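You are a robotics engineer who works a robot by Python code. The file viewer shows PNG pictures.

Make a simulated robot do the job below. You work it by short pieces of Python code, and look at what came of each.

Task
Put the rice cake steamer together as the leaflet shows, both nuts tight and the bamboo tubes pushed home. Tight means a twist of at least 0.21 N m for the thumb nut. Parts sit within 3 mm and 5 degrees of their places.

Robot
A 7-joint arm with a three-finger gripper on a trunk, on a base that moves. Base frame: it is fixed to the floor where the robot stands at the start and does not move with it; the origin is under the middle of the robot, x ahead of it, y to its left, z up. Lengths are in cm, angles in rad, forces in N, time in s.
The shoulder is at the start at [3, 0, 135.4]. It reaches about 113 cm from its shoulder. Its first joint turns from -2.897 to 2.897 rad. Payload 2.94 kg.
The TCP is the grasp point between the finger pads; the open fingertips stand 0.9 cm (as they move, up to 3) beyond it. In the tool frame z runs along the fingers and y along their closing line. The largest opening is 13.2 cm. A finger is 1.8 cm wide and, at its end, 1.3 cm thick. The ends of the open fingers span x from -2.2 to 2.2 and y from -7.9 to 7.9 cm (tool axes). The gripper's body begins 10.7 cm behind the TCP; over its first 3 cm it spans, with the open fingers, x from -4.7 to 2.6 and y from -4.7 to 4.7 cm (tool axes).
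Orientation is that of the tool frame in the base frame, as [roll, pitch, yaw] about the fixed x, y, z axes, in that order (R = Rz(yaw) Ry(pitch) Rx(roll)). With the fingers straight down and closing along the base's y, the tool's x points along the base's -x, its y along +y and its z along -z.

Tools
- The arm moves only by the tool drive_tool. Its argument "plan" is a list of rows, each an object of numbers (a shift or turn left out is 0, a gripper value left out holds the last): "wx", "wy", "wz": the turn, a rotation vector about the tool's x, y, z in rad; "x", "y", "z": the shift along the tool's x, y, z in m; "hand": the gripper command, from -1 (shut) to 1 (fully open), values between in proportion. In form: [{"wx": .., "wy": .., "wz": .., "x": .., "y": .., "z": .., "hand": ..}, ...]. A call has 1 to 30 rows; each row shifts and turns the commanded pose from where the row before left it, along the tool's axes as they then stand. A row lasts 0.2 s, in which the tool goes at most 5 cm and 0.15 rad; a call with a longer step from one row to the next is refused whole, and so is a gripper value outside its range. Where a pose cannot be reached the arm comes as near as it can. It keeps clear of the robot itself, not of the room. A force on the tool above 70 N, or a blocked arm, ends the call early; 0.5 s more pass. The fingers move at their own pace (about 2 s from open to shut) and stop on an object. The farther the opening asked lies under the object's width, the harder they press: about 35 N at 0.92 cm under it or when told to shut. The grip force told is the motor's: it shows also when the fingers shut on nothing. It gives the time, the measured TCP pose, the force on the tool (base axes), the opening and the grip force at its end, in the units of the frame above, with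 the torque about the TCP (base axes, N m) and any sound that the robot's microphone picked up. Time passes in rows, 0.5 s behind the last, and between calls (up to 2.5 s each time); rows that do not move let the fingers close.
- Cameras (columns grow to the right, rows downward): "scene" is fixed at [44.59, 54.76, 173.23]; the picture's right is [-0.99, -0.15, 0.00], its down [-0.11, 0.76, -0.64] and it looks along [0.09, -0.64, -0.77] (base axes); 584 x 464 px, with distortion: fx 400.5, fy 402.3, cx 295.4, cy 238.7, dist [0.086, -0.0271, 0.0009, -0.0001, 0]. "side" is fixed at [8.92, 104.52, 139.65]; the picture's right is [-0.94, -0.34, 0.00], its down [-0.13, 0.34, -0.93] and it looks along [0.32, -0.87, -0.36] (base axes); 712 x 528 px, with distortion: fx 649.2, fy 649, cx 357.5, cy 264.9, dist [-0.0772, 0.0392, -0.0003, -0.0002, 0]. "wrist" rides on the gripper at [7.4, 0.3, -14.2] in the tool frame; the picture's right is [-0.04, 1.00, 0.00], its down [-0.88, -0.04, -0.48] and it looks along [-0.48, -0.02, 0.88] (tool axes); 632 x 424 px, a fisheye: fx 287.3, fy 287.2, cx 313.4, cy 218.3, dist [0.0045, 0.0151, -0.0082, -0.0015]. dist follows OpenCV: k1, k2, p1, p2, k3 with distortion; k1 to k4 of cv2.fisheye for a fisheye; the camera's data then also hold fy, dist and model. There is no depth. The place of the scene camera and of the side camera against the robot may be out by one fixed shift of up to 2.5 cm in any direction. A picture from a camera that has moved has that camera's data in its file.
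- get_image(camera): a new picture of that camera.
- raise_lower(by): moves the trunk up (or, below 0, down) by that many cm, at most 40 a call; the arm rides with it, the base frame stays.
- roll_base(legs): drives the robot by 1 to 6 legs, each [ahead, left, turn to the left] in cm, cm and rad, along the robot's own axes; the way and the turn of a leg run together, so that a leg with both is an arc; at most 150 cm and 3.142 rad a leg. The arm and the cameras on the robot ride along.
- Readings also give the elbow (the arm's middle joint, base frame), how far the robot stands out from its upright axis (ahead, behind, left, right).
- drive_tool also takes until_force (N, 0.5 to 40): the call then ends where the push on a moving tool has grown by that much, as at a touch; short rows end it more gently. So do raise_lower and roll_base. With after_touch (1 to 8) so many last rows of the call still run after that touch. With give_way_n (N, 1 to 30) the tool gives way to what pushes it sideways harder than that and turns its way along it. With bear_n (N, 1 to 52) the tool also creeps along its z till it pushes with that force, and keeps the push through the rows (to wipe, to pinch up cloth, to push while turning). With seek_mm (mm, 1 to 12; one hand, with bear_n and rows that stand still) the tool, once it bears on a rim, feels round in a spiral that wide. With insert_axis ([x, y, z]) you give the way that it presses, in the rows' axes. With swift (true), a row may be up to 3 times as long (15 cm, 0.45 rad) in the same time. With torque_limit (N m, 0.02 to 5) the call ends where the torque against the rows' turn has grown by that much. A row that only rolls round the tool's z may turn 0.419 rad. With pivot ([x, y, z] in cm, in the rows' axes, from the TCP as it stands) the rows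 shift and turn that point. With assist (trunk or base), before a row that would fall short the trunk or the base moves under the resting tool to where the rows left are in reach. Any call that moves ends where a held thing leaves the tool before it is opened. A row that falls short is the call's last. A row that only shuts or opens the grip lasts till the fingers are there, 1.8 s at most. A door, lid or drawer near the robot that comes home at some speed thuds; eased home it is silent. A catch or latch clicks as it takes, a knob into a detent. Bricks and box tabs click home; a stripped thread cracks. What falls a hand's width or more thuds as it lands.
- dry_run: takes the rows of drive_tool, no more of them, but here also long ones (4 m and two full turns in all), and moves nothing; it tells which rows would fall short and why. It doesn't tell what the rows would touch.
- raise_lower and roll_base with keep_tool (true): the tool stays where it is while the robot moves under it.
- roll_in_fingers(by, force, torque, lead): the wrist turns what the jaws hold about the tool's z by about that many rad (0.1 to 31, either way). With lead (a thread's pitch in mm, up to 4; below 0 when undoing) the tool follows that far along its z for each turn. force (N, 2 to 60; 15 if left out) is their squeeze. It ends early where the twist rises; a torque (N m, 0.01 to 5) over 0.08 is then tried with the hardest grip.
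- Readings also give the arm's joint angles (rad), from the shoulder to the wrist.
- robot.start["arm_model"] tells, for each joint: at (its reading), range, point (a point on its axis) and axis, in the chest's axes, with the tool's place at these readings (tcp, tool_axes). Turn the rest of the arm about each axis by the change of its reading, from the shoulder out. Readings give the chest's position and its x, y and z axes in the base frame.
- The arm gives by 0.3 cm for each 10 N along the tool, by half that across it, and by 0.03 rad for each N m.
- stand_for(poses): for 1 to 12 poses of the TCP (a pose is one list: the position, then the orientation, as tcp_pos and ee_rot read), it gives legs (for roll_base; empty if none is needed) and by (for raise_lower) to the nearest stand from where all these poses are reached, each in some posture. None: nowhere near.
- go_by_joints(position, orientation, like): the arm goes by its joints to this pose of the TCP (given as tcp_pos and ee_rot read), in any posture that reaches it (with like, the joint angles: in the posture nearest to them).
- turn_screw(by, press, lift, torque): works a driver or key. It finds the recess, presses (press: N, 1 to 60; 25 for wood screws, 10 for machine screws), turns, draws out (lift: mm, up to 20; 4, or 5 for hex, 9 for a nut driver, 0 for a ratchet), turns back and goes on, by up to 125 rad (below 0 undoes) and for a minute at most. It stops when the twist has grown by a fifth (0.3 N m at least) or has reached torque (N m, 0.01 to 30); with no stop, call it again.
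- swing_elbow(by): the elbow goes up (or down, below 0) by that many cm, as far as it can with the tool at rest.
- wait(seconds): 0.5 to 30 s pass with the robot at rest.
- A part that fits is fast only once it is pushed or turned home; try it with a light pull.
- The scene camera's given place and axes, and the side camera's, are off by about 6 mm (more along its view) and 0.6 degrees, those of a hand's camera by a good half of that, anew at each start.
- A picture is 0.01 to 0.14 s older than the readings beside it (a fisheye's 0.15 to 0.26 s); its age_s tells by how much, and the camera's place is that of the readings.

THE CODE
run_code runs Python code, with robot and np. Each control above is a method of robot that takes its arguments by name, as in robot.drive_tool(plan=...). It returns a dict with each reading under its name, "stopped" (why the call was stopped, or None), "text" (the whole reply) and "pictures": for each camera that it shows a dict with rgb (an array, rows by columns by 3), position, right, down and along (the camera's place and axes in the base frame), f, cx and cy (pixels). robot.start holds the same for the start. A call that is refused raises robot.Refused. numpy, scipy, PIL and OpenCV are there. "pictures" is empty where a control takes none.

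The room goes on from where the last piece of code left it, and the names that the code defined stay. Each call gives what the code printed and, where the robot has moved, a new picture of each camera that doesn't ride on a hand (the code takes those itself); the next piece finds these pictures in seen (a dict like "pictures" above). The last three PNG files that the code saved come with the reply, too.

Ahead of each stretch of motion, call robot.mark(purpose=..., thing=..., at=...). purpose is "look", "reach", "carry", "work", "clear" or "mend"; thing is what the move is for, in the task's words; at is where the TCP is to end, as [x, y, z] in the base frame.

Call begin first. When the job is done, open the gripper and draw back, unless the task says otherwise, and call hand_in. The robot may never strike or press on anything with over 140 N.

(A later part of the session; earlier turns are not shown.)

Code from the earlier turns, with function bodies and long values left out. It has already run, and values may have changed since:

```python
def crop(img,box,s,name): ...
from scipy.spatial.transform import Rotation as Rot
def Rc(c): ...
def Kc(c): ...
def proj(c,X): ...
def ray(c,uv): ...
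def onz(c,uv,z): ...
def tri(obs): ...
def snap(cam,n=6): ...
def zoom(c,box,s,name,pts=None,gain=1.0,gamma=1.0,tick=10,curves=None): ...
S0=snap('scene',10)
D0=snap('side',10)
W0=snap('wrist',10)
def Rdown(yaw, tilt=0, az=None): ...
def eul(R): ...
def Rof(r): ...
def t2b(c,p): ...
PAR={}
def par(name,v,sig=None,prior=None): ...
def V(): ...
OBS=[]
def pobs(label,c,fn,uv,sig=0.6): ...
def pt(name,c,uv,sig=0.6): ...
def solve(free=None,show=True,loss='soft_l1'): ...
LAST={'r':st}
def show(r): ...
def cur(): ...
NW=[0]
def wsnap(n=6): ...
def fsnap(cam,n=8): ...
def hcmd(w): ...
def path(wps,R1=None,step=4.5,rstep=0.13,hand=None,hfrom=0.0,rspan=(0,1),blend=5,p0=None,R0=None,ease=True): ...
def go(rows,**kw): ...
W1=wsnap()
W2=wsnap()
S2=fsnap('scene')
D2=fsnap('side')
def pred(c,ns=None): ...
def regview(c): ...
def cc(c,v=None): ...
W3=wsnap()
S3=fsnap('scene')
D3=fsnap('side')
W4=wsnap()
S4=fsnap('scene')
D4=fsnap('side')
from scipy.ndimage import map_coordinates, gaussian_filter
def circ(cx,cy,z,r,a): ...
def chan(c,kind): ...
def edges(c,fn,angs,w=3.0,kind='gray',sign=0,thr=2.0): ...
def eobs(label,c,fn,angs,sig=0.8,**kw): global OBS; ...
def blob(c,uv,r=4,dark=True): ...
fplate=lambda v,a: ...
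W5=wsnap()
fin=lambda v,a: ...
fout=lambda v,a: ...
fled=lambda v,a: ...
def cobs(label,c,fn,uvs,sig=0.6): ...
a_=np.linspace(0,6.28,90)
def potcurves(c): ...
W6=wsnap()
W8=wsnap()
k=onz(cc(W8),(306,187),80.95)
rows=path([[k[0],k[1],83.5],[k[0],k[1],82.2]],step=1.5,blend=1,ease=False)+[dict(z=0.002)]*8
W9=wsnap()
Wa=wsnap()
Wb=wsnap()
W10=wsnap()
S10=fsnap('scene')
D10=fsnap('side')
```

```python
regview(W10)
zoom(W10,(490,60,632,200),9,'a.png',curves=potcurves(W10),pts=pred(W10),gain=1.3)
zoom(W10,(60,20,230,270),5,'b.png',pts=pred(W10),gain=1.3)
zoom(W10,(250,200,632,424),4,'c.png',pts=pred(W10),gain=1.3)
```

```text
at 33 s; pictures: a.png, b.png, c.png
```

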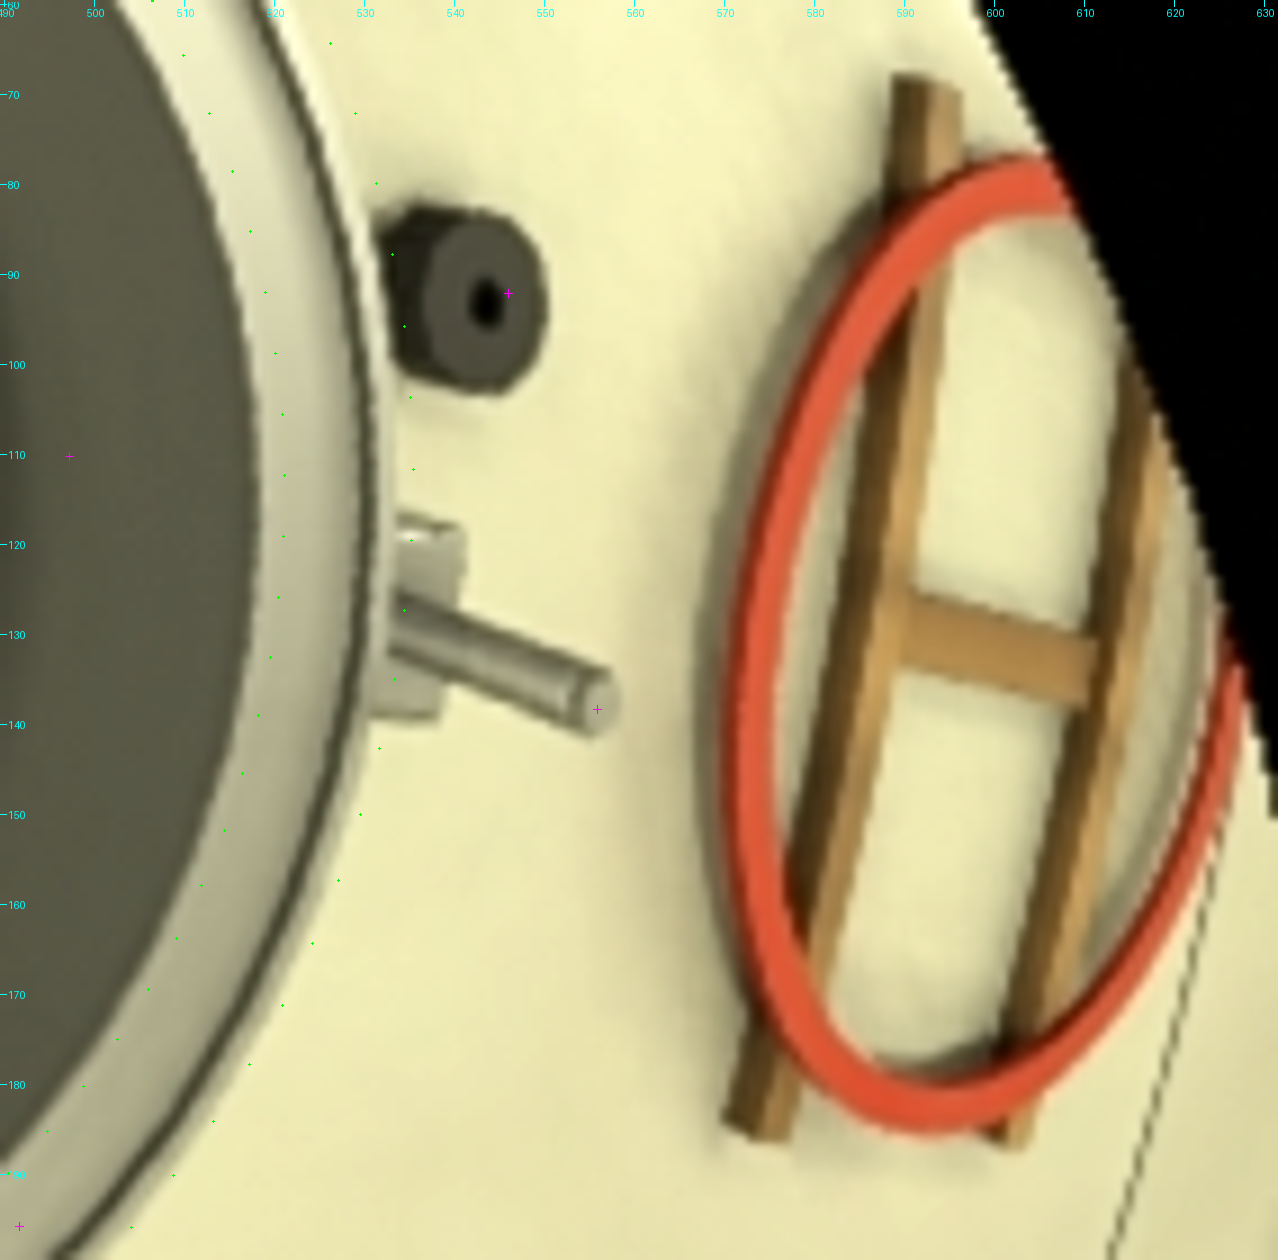

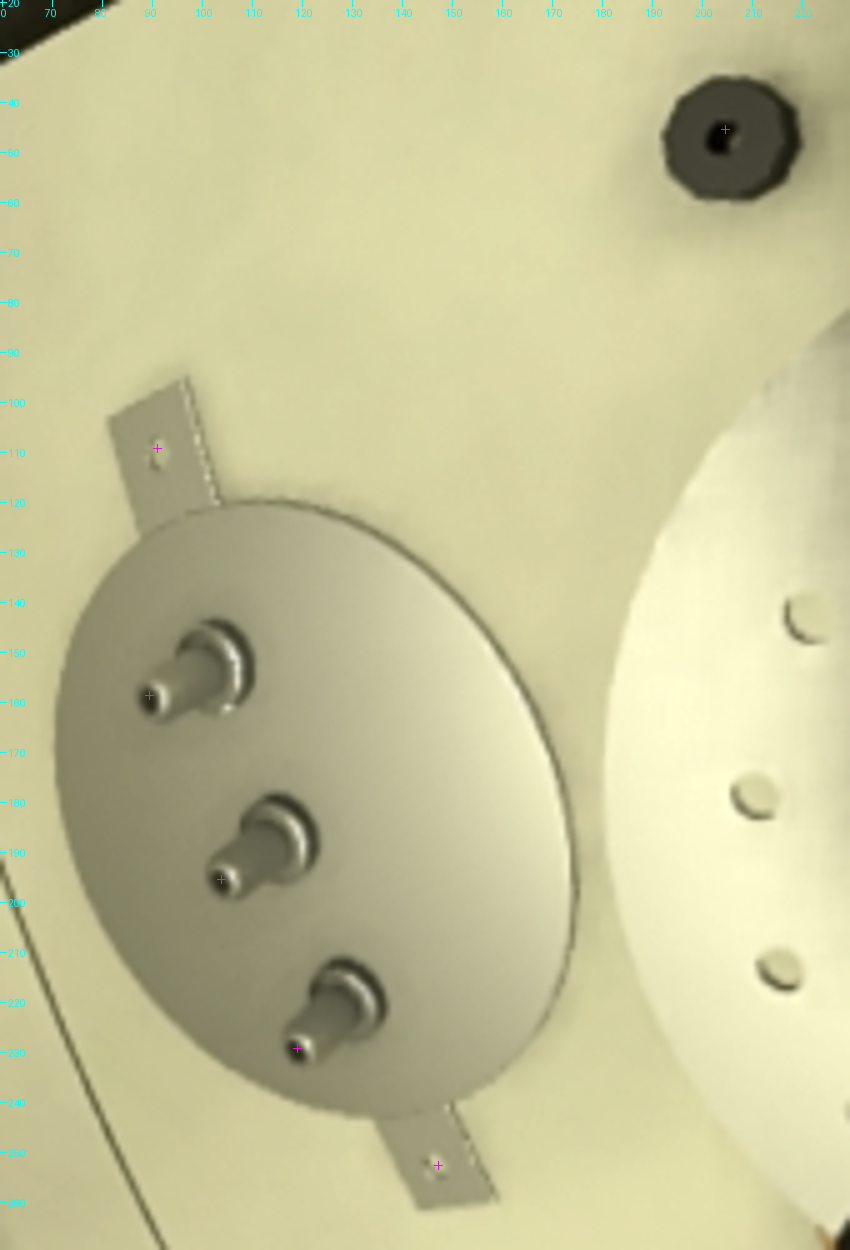

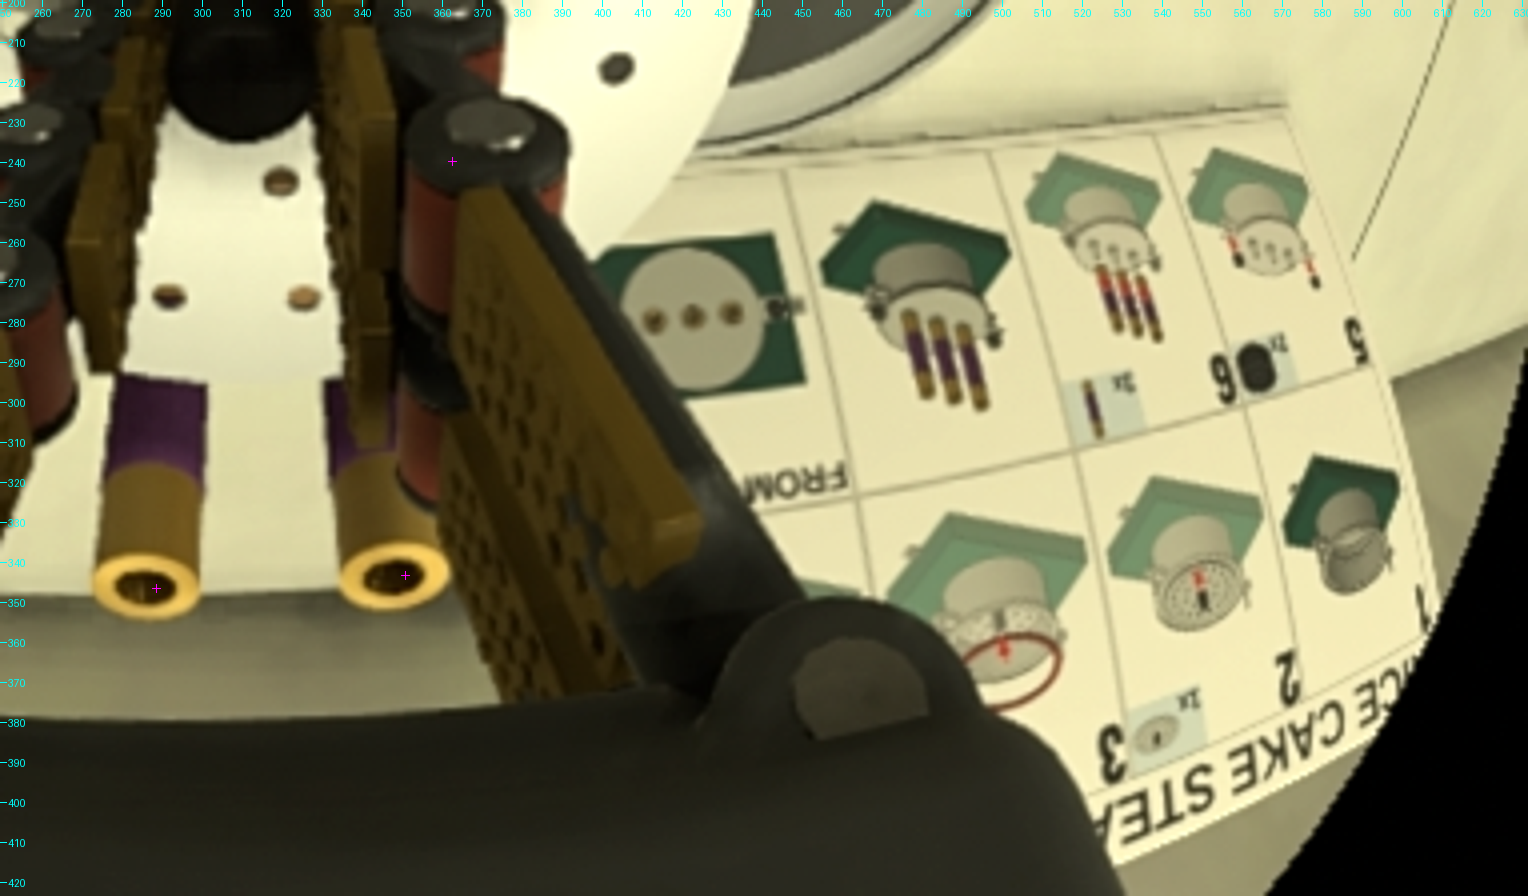

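```python
def drop(label=None,c=None):
    OBS[:]=[o for o in OBS if not((label is None or o[0]==label) and (c is None or o[1] is c))]
drop('knob2')
for k in('knob2','W7s_p','W7s_w'): PAR.pop(k)
for k,uv in dict(nutB=(543.6,93.3),studB=(556.2,137.6),nutA=(204.4,47),ear1=(91.3,110.3),noz1=(89.4,159.4),noz2=(103.6,195.6),noz3=(118.8,229.5),ear2=(146.3,252.6),tube2=(286,346.2),tube3=(347.8,343.5)).items(): pt(k,W10,uv,0.5)
solve(show=False)
def visang(c,fn,test):
    a=np.linspace(0,2*np.pi,72,endpoint=False); p=proj(cc(c),fn(V(),a)); return a[[bool(test(*q)) for q in p]]
for it in range(2):
    U1=eobs('fin',W10,fin,visang(W10,fin,lambda u,v:u>445 or (u>385 and v<40)),w=4,sign=1,sig=0.8)
    U2=eobs('fin',W2,fin,visang(W2,fin,lambda u,v:(u<612 and v>100) or (v>170 and u<626)),w=2.5,sign=1,sig=1.0)
    U3=eobs('fin',S0,fin,visang(S0,fin,lambda u,v:v<222),w=2,sign=1,sig=1.0)
    U4=eobs('fin',D0,fin,visang(D0,fin,lambda u,v:u>333 or v<243),w=1.5,sign=1,sig=1.5)
    PAR['ledge']['v']=np.array([85.7,7.9]) if it==0 else PAR['ledge']['v']
    U5=eobs('fled',W10,fled,visang(W10,fled,lambda u,v:u>450 and v>70),w=4,sign=1,sig=1.5)
    solve(show=['pot','rim','ledge','studA','studB','wrist_p','wrist_w','nutA','nutB','W10_p','W10_w'] if it else False)
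zoom(W10,(300,0,570,250),4,'a.png',curves=potcurves(W10),pts=np.r_[U1,U5],gain=1.2)
# plate in tool
par('pt',[0,0,3.0,0,0],[1,1,1,.1,.1])
def fpt(c): 
    def f(v,a):
        q=v['pt']; x=v['plate'][3]*np.cos(a); y=v['plate'][3]*np.sin(a)
        return t2b(c,np.stack([q[0]+x,q[1]+y,q[2]+q[3]*x+q[4]*y],1))
    return f
f10=fpt(W10)
U=eobs('pt',W10,f10,visang(W10,f10,lambda u,v:v<250 and not(300<u<410 and v<120)),w=4,kind='rgb',sig=1.0)
solve(free=['pt'])
zoom(W10,(170,40,460,310),4,'b.png',curves=[proj(cc(W10),f10(V(),a_))],pts=U,gain=1.2)
zoom(D10,(330,170,430,235),12,'c.png',curves=[proj(cc(D10),f10(V(),a_))],gain=1.6)
```

```text
cost 81.5 n 689 bad []
cost 85.5 n 895 bad []
wrist_p    [ 0.14 -0.37  0.45] +- [0.04 0.05 0.09]
wrist_w    [0.0044 0.0014 0.0066] +- [0.0013 0.0013 0.0012]
nutA       [ 36.22 -39.85  79.7 ] +- [0.07 0.07 0.13]
nutB       [55.67  1.66 79.76] +- [0.11 0.14 0.17]
studA      [ 47.66 -34.14  93.63] +- [0.15 0.44 0.27]
studB      [ 55.67 -10.2   93.76] +- [0.09 0.12 0.14]
pot        [ 51.64 -22.1 ] +- [0.07 0.08]
rim        [91.82  9.02 10.68 92.07] +- [0.12 0.03 0.08 0.17]
ledge      [85.8  8.2] +- [0.25 0.16]
cost 85.6 n 895 bad []
pt         [ 0.25  0.1   3.06 -0.04  0.  ] +- [0.07 0.07 0.04 0.03 0.02]
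cost 58.8 n 767 bad []
at 33 s; pictures: a.png, b.png, c.png
```

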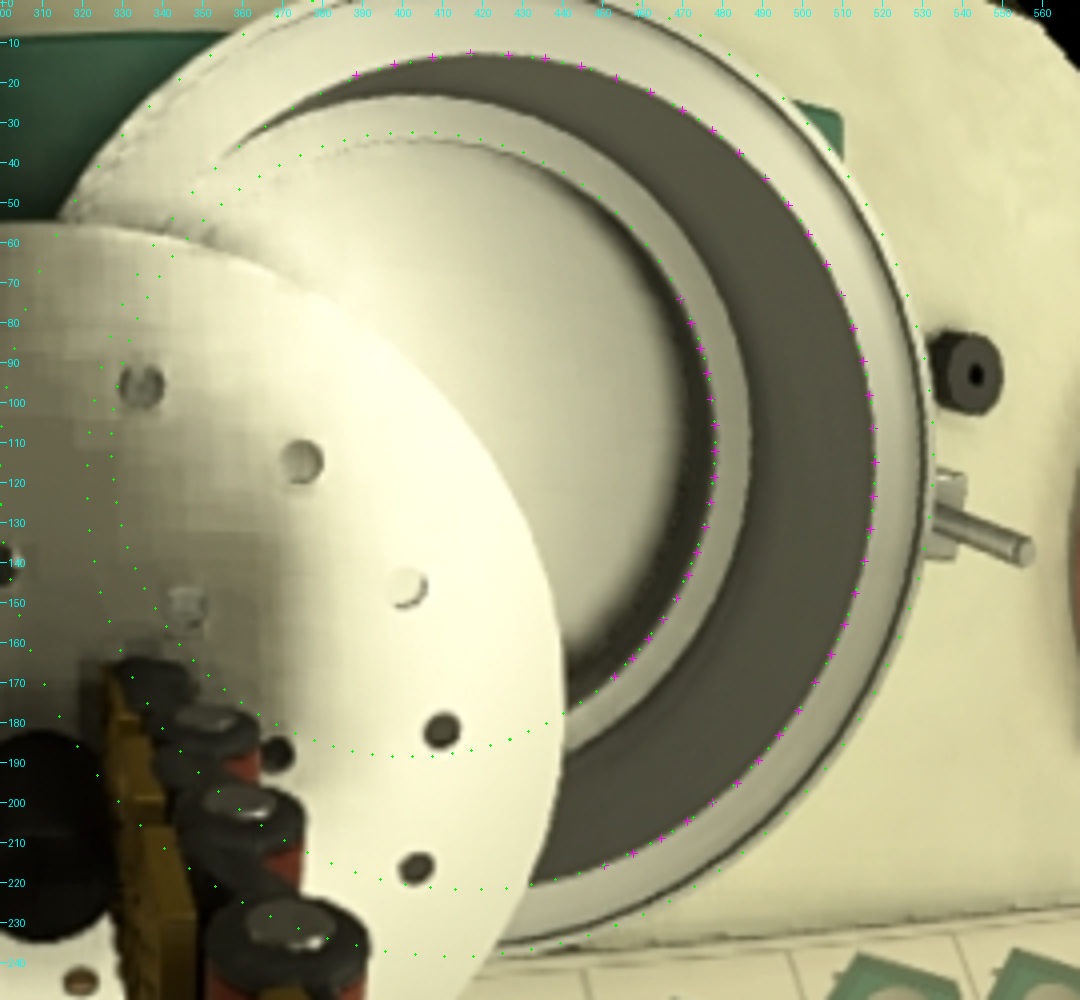

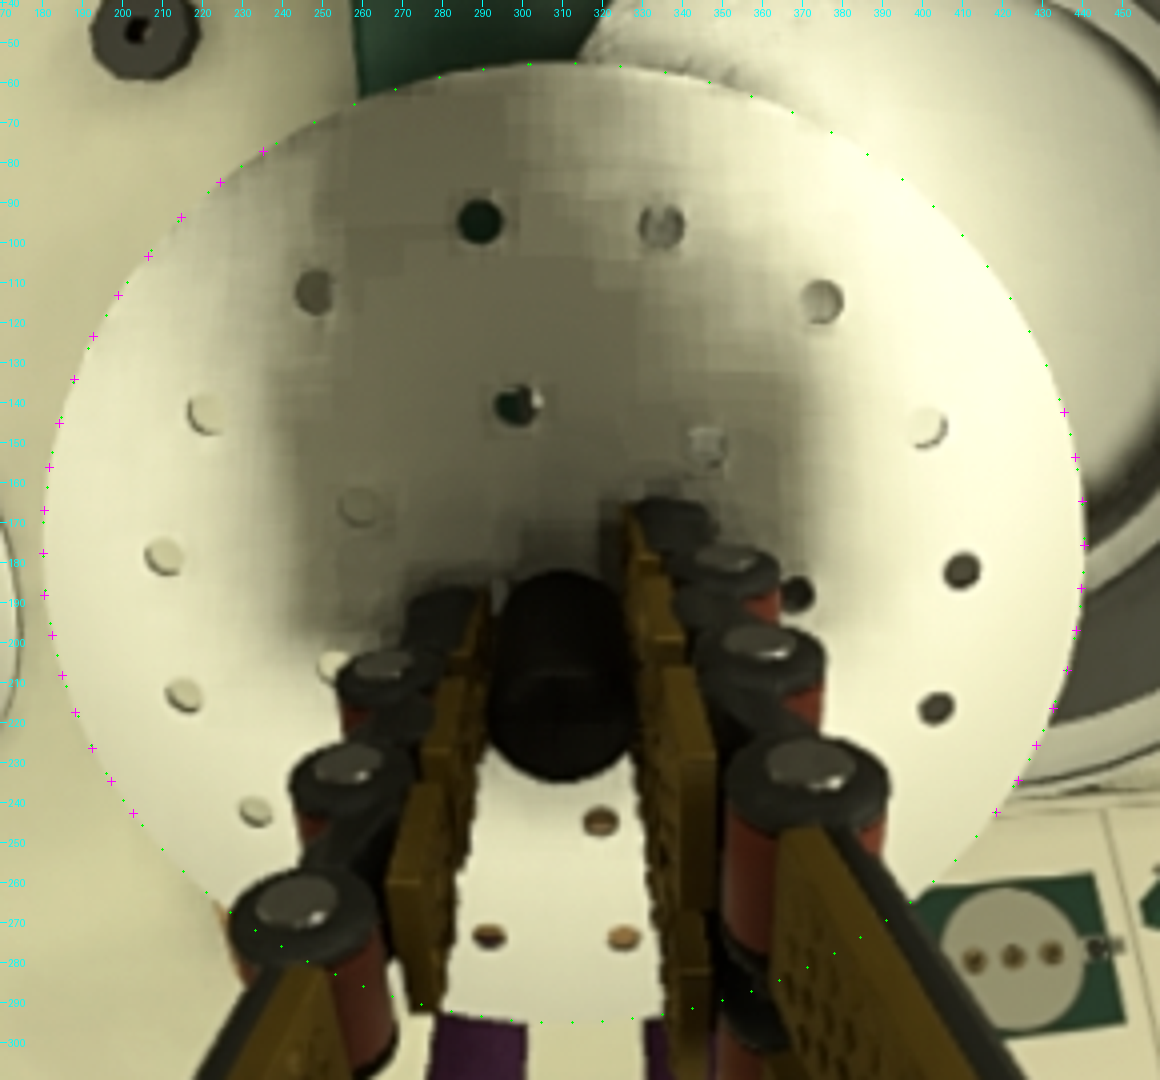

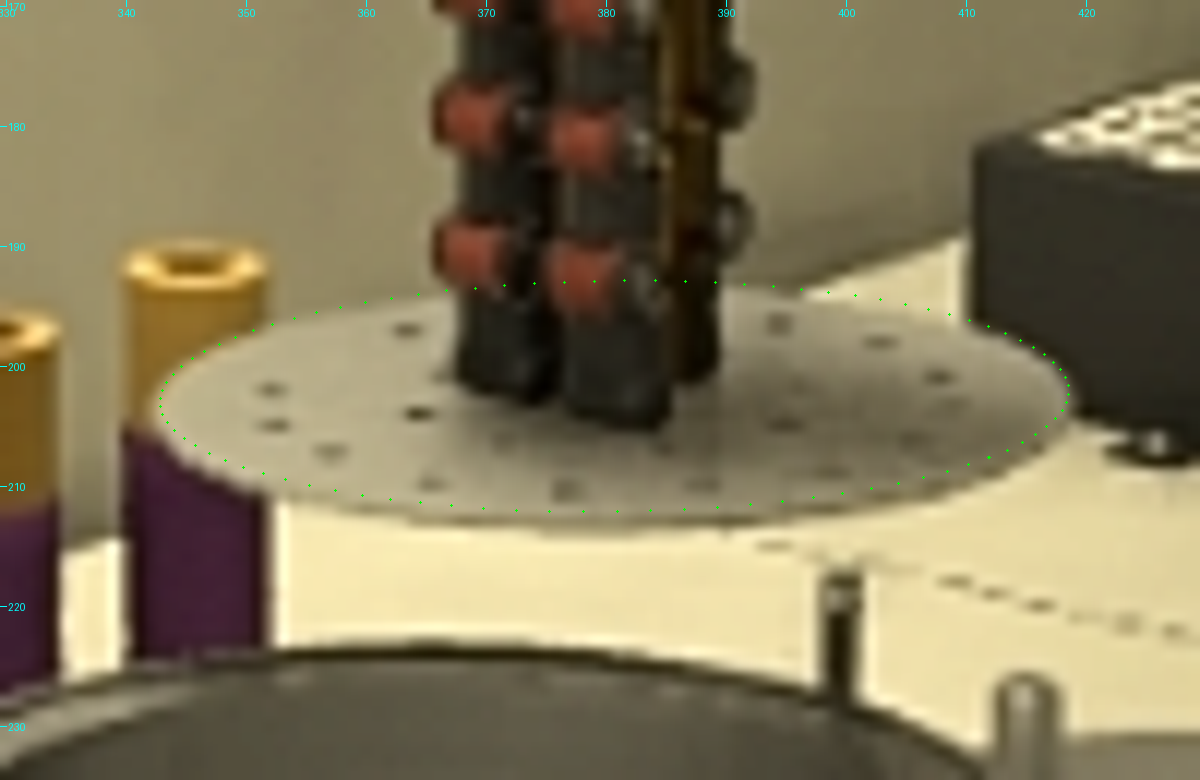

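```python
U=eobs('pt',W10,f10,visang(W10,f10,lambda u,v:(v<250 and not(320<u<420 and v<120)) or (282<u<330 and v>280)),w=3,kind='rgb',sig=1.0)
par('off10',[0,0,0],0.15)
fD=lambda v,a:fpt(D10)(v,a)+v['off10']
cobs('pt',D10,fD,[(342.8,203.3),(419.3,202.5),(380,212.4),(360,211),(400,210.7),(360,195),(396,194.2)],0.5)
solve(free=['pt','off10']); print(PAR['pt']['v'])
q=V()['pt']; Rp=Rdown(-0.33)
nrm=np.array([-q[3],-q[4],1]); nrm/=np.linalg.norm(nrm)
ax=np.cross(nrm,[0,0,1.]); Rp=Rp@Rot.from_rotvec(ax*0.8).as_matrix(); print(Rp@nrm)
tgt=np.r_[V()['pot'],93.6]-Rp@q[:3]; print(tgt)
r=go(path([[tgt[0],tgt[1]-1.5,99.5],tgt],Rp,step=2.5,blend=2.5))
W11=wsnap(); f11=fpt(W11)
print(t2b(W11,q[:3]))
zoom(W11,(140,10,480,330),4,'a.png',curves=[proj(cc(W11),f11(V(),a_))]+potcurves(W11)[:2],gain=1.2,tick=20)
```

```text
pt         [ 0.25  0.09  3.04 -0.04 -0.  ] +- [0.02 0.03 0.03 0.01 0.01]
off10      [-0.05  0.02 -0.08] +- [0.09 0.14 0.07]
cost 60.2 n 791 bad []
[ 2.53144701e-01  8.85923924e-02  3.03780503e+00 -3.83264035e-02
 -2.81461728e-03]
[-0.00707267  0.00301788 -0.99997043]
[ 51.76569294 -22.22939264  96.64432569]
{'stopped': None, 'clock': 34.6, 'tcp_pos': [51.53, -22.18, 96.44], 'ee_rot': [-3.137, 0.024, 2.805], 'contact_force': [0.2, 0.0, -1.2], 'wrist_torque': [-0.03, -0.01, -0.01], 'grip_width': 2.1, 'gripper_force': 34.7}
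    joint angles: [-0.209, 0.166, 0.616, 1.595, -0.023, 0.744, 0.562]
    joints allow a turn about the tool's z of: [2.443, -3.491]
[[ 51.38459879 -22.05004568  93.3966202 ]]
at 35 s; pictures: scene, side, a.png
```

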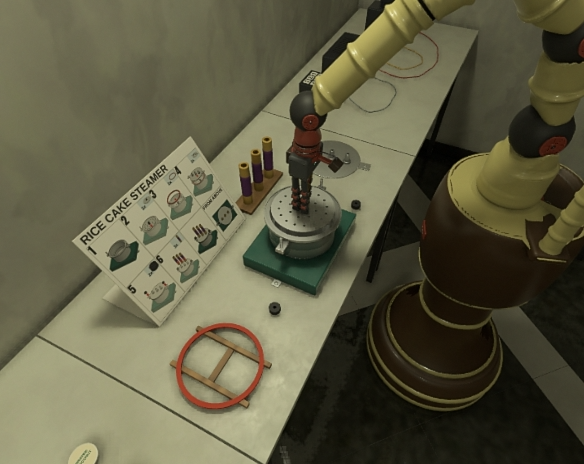

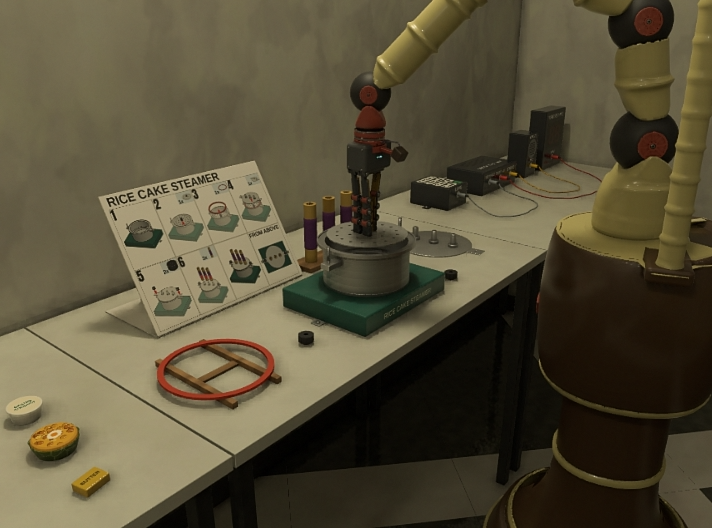

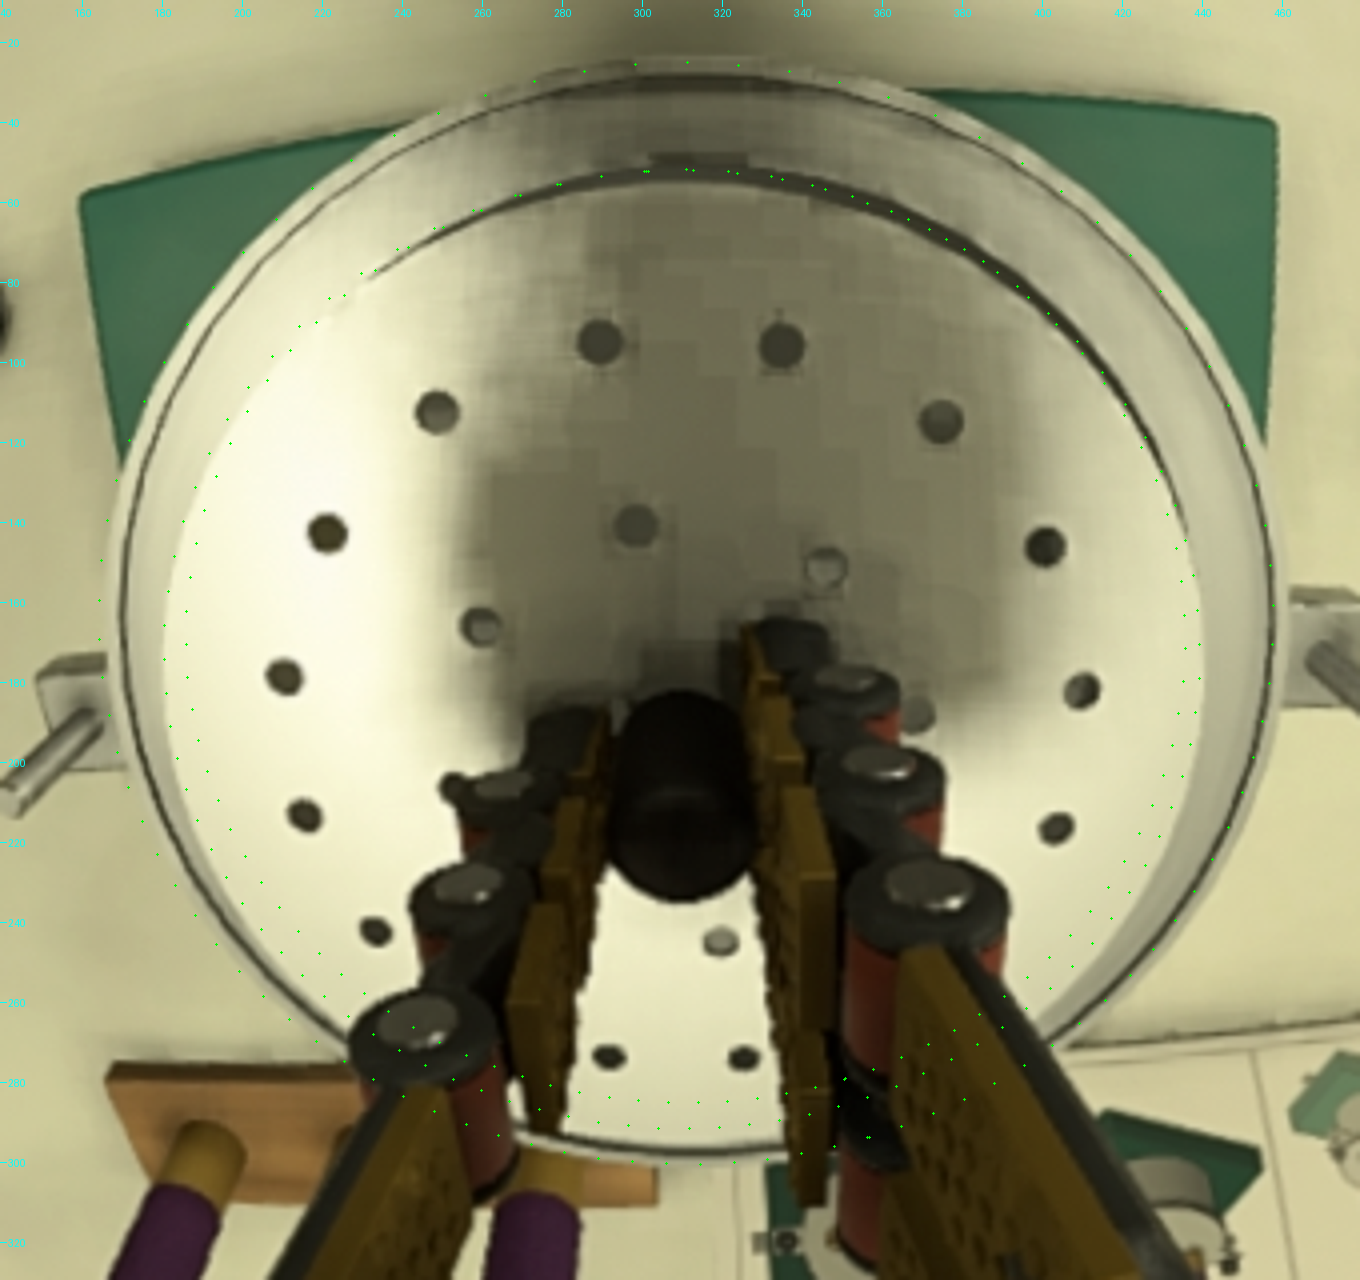

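```python
for c in (W0,W1,W2,W3,W4,W5,W6,W8,W9,Wa,Wb,W10,W11):
    M=c['R'].T@Rc(c); print(c['id'],np.round(c['R'].T@(c['position']-c['tcp']),2),np.round(Rot.from_matrix(M@(W0['R'].T@Rc(W0)).T).as_rotvec(),4),c['age_s'])
w=robot.get_image(camera='wrist'); print(w['text'], w['pictures']['wrist']['position'],W11['position'])
print(V()['W10_p'],V()['W10_w'])
```

```text
W0 [  7.37   0.38 -14.23] [0. 0. 0.] 0.245
W1 [  7.43   0.54 -14.14] [-0.0004  0.0036  0.0018] 0.243
W2 [  7.48   0.29 -14.07] [0.0005 0.0024 0.0071] 0.234
W3 [  7.47   0.27 -14.14] [-0.0016  0.0037  0.0031] 0.234
W4 [  7.46   0.49 -14.34] [-0.001   0.003   0.0018] 0.223
W5 [  7.3    0.44 -14.13] [-0.0005  0.0019  0.0051] 0.242
W6 [  7.28   0.35 -14.16] [0.0005 0.0018 0.0026] 0.245
W9 [  7.52   0.36 -14.24] [-0.0005  0.002   0.0026] 0.218
W10 [  7.44   0.49 -14.22] [-0.0027  0.0027  0.0031] 0.224
W11 [  7.32   0.6  -14.35] [0.0008 0.0021 0.002 ] 0.227
W12 [  7.48   0.44 -14.29] [-0.0012  0.0016  0.0038] 0.23
W13 [  7.47   0.39 -14.14] [0.0008 0.0051 0.003 ] 0.22
W14 [  7.36   0.45 -14.35] [-0.      0.0027  0.0014] 0.24
taken [ 44.43 -19.15 110.61] [ 44.43 -19.15 110.61]
Traceback (most recent call last):
  File "code25", line 5, in <module>
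    print(V()['W10_p'],V()['W10_w'])
          ~~~^^^^^^^^^
KeyError: 'W10_p'
at 35 s; pictures: none, as the robot has not moved
```

```python
WS=[W0,W1,W2,W3,W4,W5,W6,W8,W9,Wa,Wb,W10,W11]
mm=np.mean([c['R'].T@(c['position']-c['tcp']) for c in WS],0)
MM=Rot.from_matrix([c['R'].T@Rc(c) for c in WS]).mean().as_matrix(); print(mm,MM.T)
def fromcam(c):
    R=Rc(c)@MM.T; return c['position']-R@mm,R
for c in WS: c['tcp_r'],c['R_r']=c['tcp'],c['R']; c['tcp'],c['R']=fromcam(c)
for a,b in((S2,W2),(D2,W2),(S3,W3),(D3,W3),(S4,W4),(D4,W4),(S10,W10),(D10,W10)): a['tcp'],a['R']=b['tcp'],b['R']
for c in WS: print(c['id'],np.round(c['tcp'],2),np.round(c['tcp_r'],2),np.round(eul(c['R']),4))
regview(W11)
for k in PAR:
    if k[0]=='W': PAR[k]['sig'][:]=0.15 if k.endswith('_p') else 0.004
solve(show=[k for k in PAR if k[0]=='W']+['wrist_p','wrist_w','pot','pt'])
```

```text
[  7.41395602   0.42211648 -14.21573008] [[-4.30722833e-02  9.99071792e-01 -5.77012016e-04]
 [-8.78796859e-01 -3.81616752e-02 -4.75667708e-01]
 [-4.75248209e-01 -1.99810179e-02  8.79624863e-01]]
W0 [ 11.82 -50.28 110.  ] [ 11.74 -50.25 109.97] [ 3.1414e+00  5.0000e-04 -3.1403e+00]
W1 [  6.38 -83.33 109.98] [  6.41 -83.45 110.06] [ 3.1410e+00 -3.1000e-03  3.1411e+00]
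W2 [ 41.71 -73.97 109.89] [ 41.81 -73.81 110.03] [ 3.1409e+00 -9.0000e-04  2.9448e+00]
W3 [ 69.31 -74.98 110.24] [ 69.43 -74.89 110.32] [-3.1412e+00 -2.2000e-03  2.7318e+00]
W4 [ 69.37 -74.75  90.36] [ 69.38 -74.85  90.24] [ 3.1404e+00 -4.0000e-04  2.7331e+00]
W5 [ 70.48 -74.5   81.48] [ 70.37 -74.46  81.56] [ 3.1399e+00 -2.4000e-03  2.7418e+00]
W6 [ 70.47 -74.59  81.54] [ 70.37 -74.46  81.59] [-3.1351e+00 -2.3000e-03  2.7423e+00]
W9 [ 63.5  -65.29  87.11] [ 63.61 -65.27  87.08] [3.1409 0.0045 2.7833]
W10 [ 63.81 -65.67  81.34] [ 63.8  -65.77  81.34] [3.1387 0.0038 2.7827]
W11 [ 63.93 -65.64  81.47] [ 63.77 -65.76  81.33] [-3.1368  0.0045  2.7848]
W12 [ 63.8  -65.71  84.44] [ 63.84 -65.75  84.36] [-3.1368  0.0049  2.7831]
W13 [ 51.91 -33.03 100.24] [ 52.02 -33.01 100.34] [3.1352e+00 2.4000e-03 2.8089e+00]
W14 [ 51.59 -22.17  96.58] [ 51.53 -22.18  96.44] [-3.1366  0.0238  2.8064]
wrist_p    [ 0.11 -0.33  0.41] +- [0.08 0.08 0.12]
wrist_w    [0.0034 0.001  0.0026] +- [0.0024 0.0023 0.0023]
W0_p       [0.02 0.04 0.01] +- [0.08 0.09 0.11]
W0_w       [ 0.0019 -0.0026  0.0015] +- [0.0024 0.0024 0.0025]
W1_p       [-0.05  0.03  0.01] +- [0.14 0.13 0.14]
W1_w       [-0.001  -0.0016  0.0006] +- [0.0025 0.0028 0.0033]
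W2_p       [-0.07  0.01  0.15] +- [0.08 0.1  0.1 ]
W2_w       [-0.0005  0.0041  0.0012] +- [0.0023 0.0022 0.0021]
W3_p       [ 0.12 -0.12  0.08] +- [0.13 0.12 0.11]
W3_w       [0.0029 0.0037 0.0016] +- [0.003  0.003  0.0027]
W4_p       [ 0.02 -0.02  0.03] +- [0.09 0.1  0.1 ]
W4_w       [-0.0035 -0.0015 -0.0011] +- [0.0037 0.0033 0.0028]
W5_p       [-0.06  0.02 -0.17] +- [0.09 0.09 0.1 ]
W5_w       [ 0.0004 -0.0012 -0.0016] +- [0.0037 0.0036 0.003 ]
pot        [ 51.53 -22.1 ] +- [0.1  0.11]
W9_p       [-0.  0. -0.] +- [0.15 0.15 0.15]
W9_w       [0. 0. 0.] +- [0.004 0.004 0.004]
W13_p      [ 0.07 -0.05 -0.08] +- [0.11 0.11 0.09]
W13_w      [0.003  0.0007 0.0003] +- [0.0029 0.0025 0.0023]
pt         [ 0.22  0.13  2.86 -0.04 -0.  ] +- [0.09 0.1  0.15 0.01 0.01]
W14_p      [0. 0. 0.] +- [0.15 0.15 0.15]
W14_w      [0. 0. 0.] +- [0.004 0.004 0.004]
cost 62.2 n 959 bad []
at 35 s; pictures: none, as the robot has not moved
```

```python
def fuse(c):
    if 'fused' in c: return c
    p2,R2=fromcam(c); p1,R1=c.get('tcp_r',c['tcp']),c.get('R_r',c['R'])
    c['tcp_r'],c['R_r']=p1,R1
    c['tcp']=(p1+p2)/2; c['R']=Rot.from_matrix([R1,R2]).mean().as_matrix()
    c['position']=c['tcp']+c['R']@mm; c['right'],c['down'],c['along']=(c['R']@MM).T; c['fused']=1
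    h=dict(c); h.pop('id'); c['h']=h
    return c
for c in WS: fuse(c)
for a,b in((S2,W2),(D2,W2),(S3,W3),(D3,W3),(S4,W4),(D4,W4),(S10,W10),(D10,W10)): a['tcp'],a['R']=b['tcp'],b['R']
OBS[:]=[(o[0],o[1]['h'],o[2],o[3]) if (o[0].startswith('pad') or o[0]=='pt') and o[1]['cam']=='wrist' else o for o in OBS]
for k in PAR:
    if k[0]=='W': PAR[k]['sig'][:]=0.06 if k.endswith('_p') else 0.0012
def regview(c):
    par(c['id']+'_p',[0,0,0],0.06); par(c['id']+'_w',[0,0,0],0.0012)
POSE={}
def wsnap(n=6):
    c=snap('wrist',n); c['cam']='wrist'; c['tcp'],c['R']=np.array(LAST['r']['tcp_pos'],float),Rof(LAST['r']); c['grip']=LAST['r']['grip_width']; NW[0]+=1; c['id']='W%d'%NW[0]
    fuse(c); POSE['r']=LAST['r']; POSE['p']=c['tcp']; POSE['R']=c['R']; return c
def cur():
    if POSE.get('r') is LAST['r']: return POSE['p'].copy(),POSE['R'].copy()
    return np.array(LAST['r']['tcp_pos'],float),Rof(LAST['r'])
POSE.update(r=LAST['r'],p=W11['tcp'],R=W11['R'])
# thin dark line of the lip's inner wall
par('lip',[91.95,10.5]); flip=lambda v,a:circ(*v['pot'],v['lip'][0],v['lip'][1],a)
def lobs(label,c,fn,angs,w=3,sig=0.7):
    C=cc(c); v=V(); p=proj(C,fn(v,angs)); t=proj(C,fn(v,angs+1e-3))-p; t/=np.linalg.norm(t,axis=1)[:,None]; n=np.stack([t[:,1],-t[:,0]],1)
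    im=chan(c,'gray'); s=np.arange(-w,w+.01,.1); U=[]
    for pi,ni in zip(p,n):
        q=pi+s[:,None]*ni; f=lambda d:map_coordinates(im,[q[:,1]+d*ni[1],q[:,0]+d*ni[0]],order=3,prefilter=False,mode='nearest')
        g=f(1.8)+f(-1.8)-2*f(0); i=np.argmax(g)
        if 0<i<len(s)-1 and g[i]>12: U.append(q[i])
    cobs(label,c,fn,U,sig); return np.array(U)
zoom(W11,(120,150,200,230),12,'b.png',pts=pred(W11),gain=1.3)
zoom(W11,(440,140,520,220),12,'c.png',pts=pred(W11),gain=1.3)
for it in range(2):
    Ua=lobs('lip',W11,flip,visang(W11,flip,lambda u,v:v<262 or 280<u<330),w=3.5)
    Ub=lobs('lip',W10,flip,visang(W10,flip,lambda u,v:u>440 and v>5),w=3.5)
    solve(show=['wrist_p','wrist_w','pot','pt','lip','rim','studA','studB',W11['id']+'_p',W11['id']+'_w'] if it else False)
zoom(W11,(140,10,480,330),4,'a.png',curves=[proj(cc(W11['h']),f11(V(),a_)),proj(cc(W11),flip(V(),a_))],pts=Ua,gain=1.2,tick=20)
def held(c,p): # a point given in the tool frame, as it lies in the fitted world
    Ch,Cw=cc(c['h']),cc(c); return (t2b(c,p)-Ch['position'])@Rc(Ch)@Rc(Cw).T+Cw['position']
print(held(W11,V()['pt'][:3]))
```

```text
cost 78.6 n 1048 bad []
wrist_p    [ 0.1  -0.29  0.44] +- [0.03 0.04 0.08]
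wrist_w    [0.0047 0.0006 0.0056] +- [0.0014 0.0014 0.0012]
studA      [ 47.71 -34.1   93.64] +- [0.15 0.44 0.26]
studB      [ 55.72 -10.09  93.76] +- [0.09 0.11 0.13]
pot        [ 51.69 -22.03] +- [0.06 0.06]
rim        [91.81  9.06 10.68 92.09] +- [0.1  0.03 0.08 0.17]
pt         [ 0.04  0.03  2.96 -0.04 -0.  ] +- [0.05 0.04 0.11 0.01 0.01]
W14_p      [-0.06  0.03  0.01] +- [0.06 0.05 0.05]
W14_w      [-0.0006 -0.0007 -0.0002] +- [0.0012 0.0012 0.0012]
lip        [92.   10.42] +- [0.14 0.07]
cost 78.6 n 1049 bad []
[[ 51.60264115 -22.24679936  93.56311302]]
at 35 s; pictures: b.png, c.png, a.png
```

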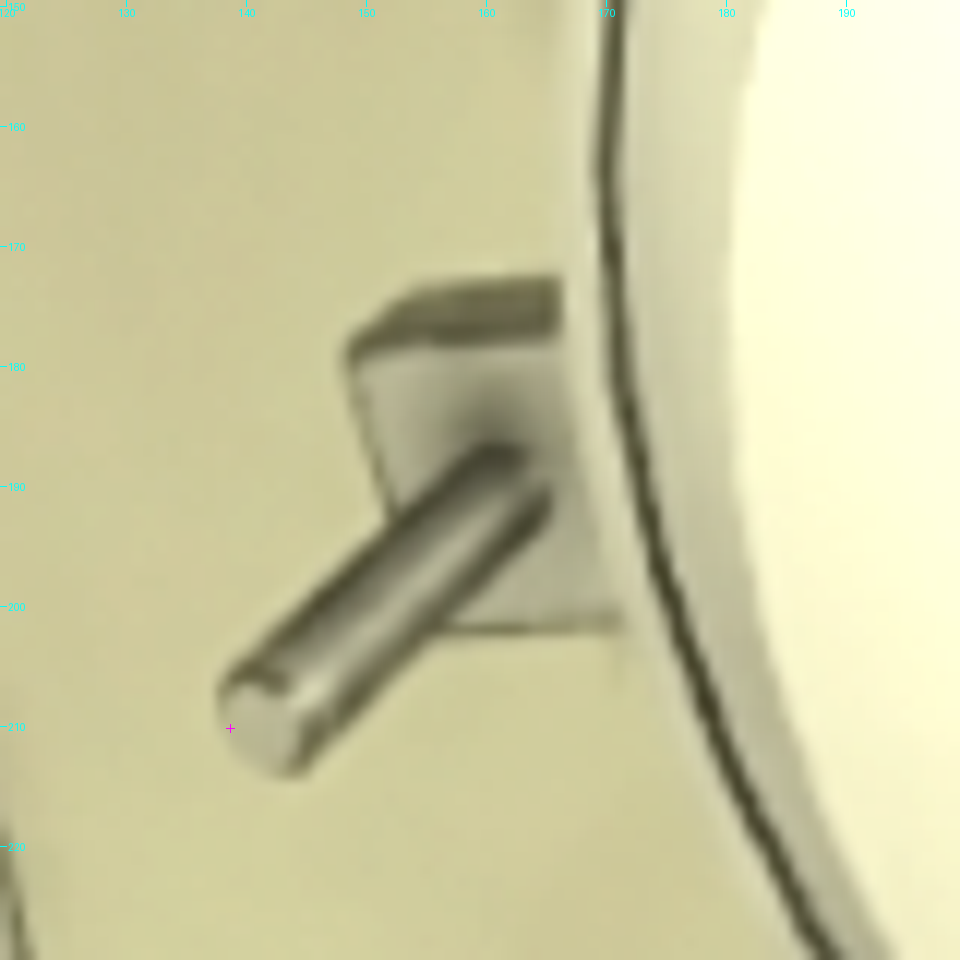

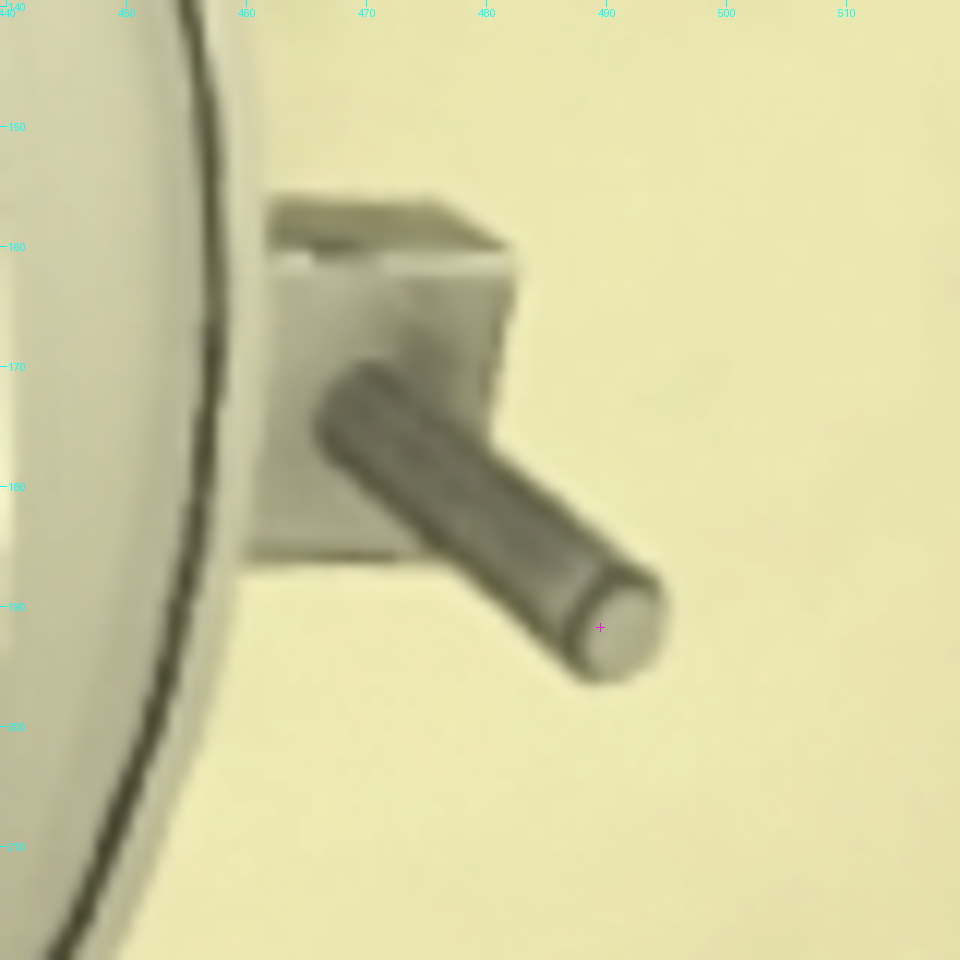

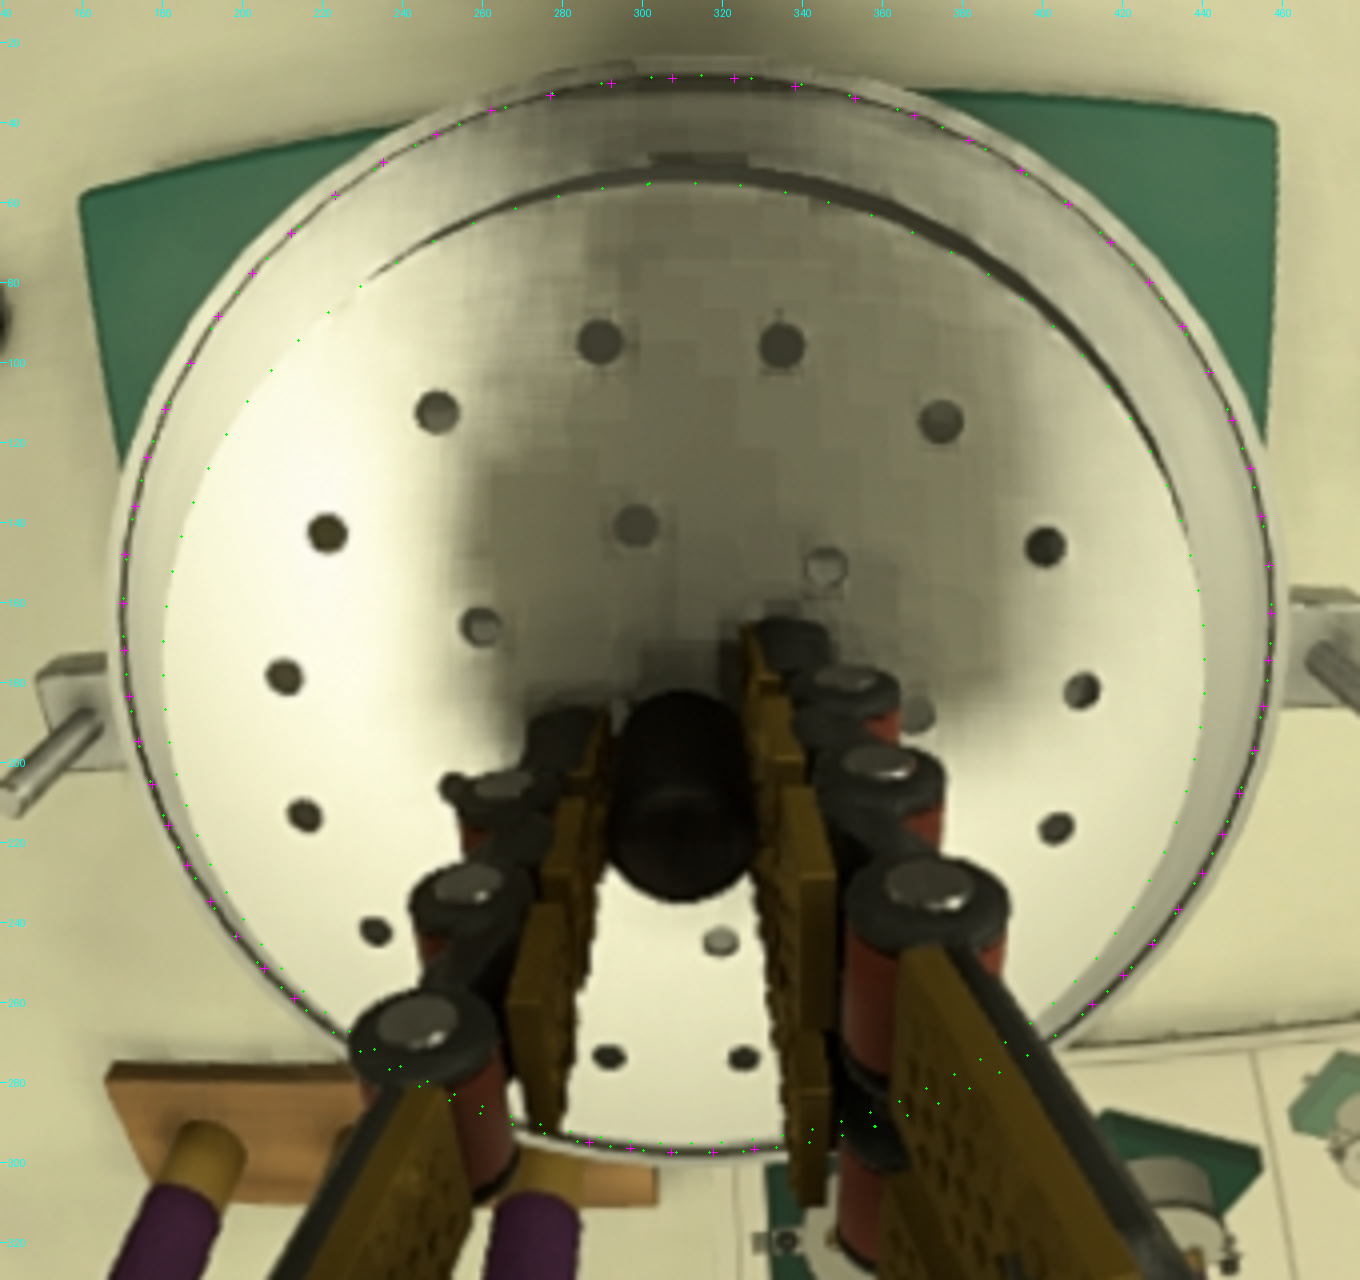

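```python
pt('studA',W11,(141.3,210.2),0.5); pt('studB',W11,(491.3,192.3),0.5)
d=V()['pot']-held(W11,V()['pt'][:3])[0,:2]
p,R=cur()
rows=path([[p[0]+d[0],p[1]+d[1],p[2]-0.7],[p[0]+d[0],p[1]+d[1],89.8]],step=0.7,blend=0.2,ease=False)
rows+=path([[0,0,-1.6]],p0=np.zeros(3),step=0.2,ease=False)
r=go(rows,until_force=4)
W12=wsnap()
print(held(W12,V()['pt'][:3]))
zoom(W12,(90,0,540,340),3,'a.png',curves=[proj(cc(W12['h']),fpt(W12)(V(),a_)),proj(cc(W12),flip(V(),a_))],gain=1.2,tick=20)
```

```text
{'stopped': "stopped in row 13: the force on the tool changed by as much as was asked; the commanded pose now lies on the row's line, as far along as the tool got", 'clock': 38.4, 'tcp_pos': [51.84, -21.93, 89.68], 'ee_rot': [-3.139, 0.024, 2.805], 'contact_force': [0.2, 0.0, -2.0], 'wrist_torque': [0.06, 0.01, 0.05], 'grip_width': 2.1, 'gripper_force': 34.9}
    joint angles: [-0.213, 0.258, 0.67, 1.567, -0.024, 0.623, 0.569]
    joints allow a turn about the tool's z of: [2.443, -3.491]
    stopped in row 13: the force on the tool changed by as much as was asked; the commanded pose now lies on the row's line, as far along as the tool got
[[ 51.80672833 -21.86596214  86.74560949]]
at 38 s; pictures: scene, side, a.png
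```

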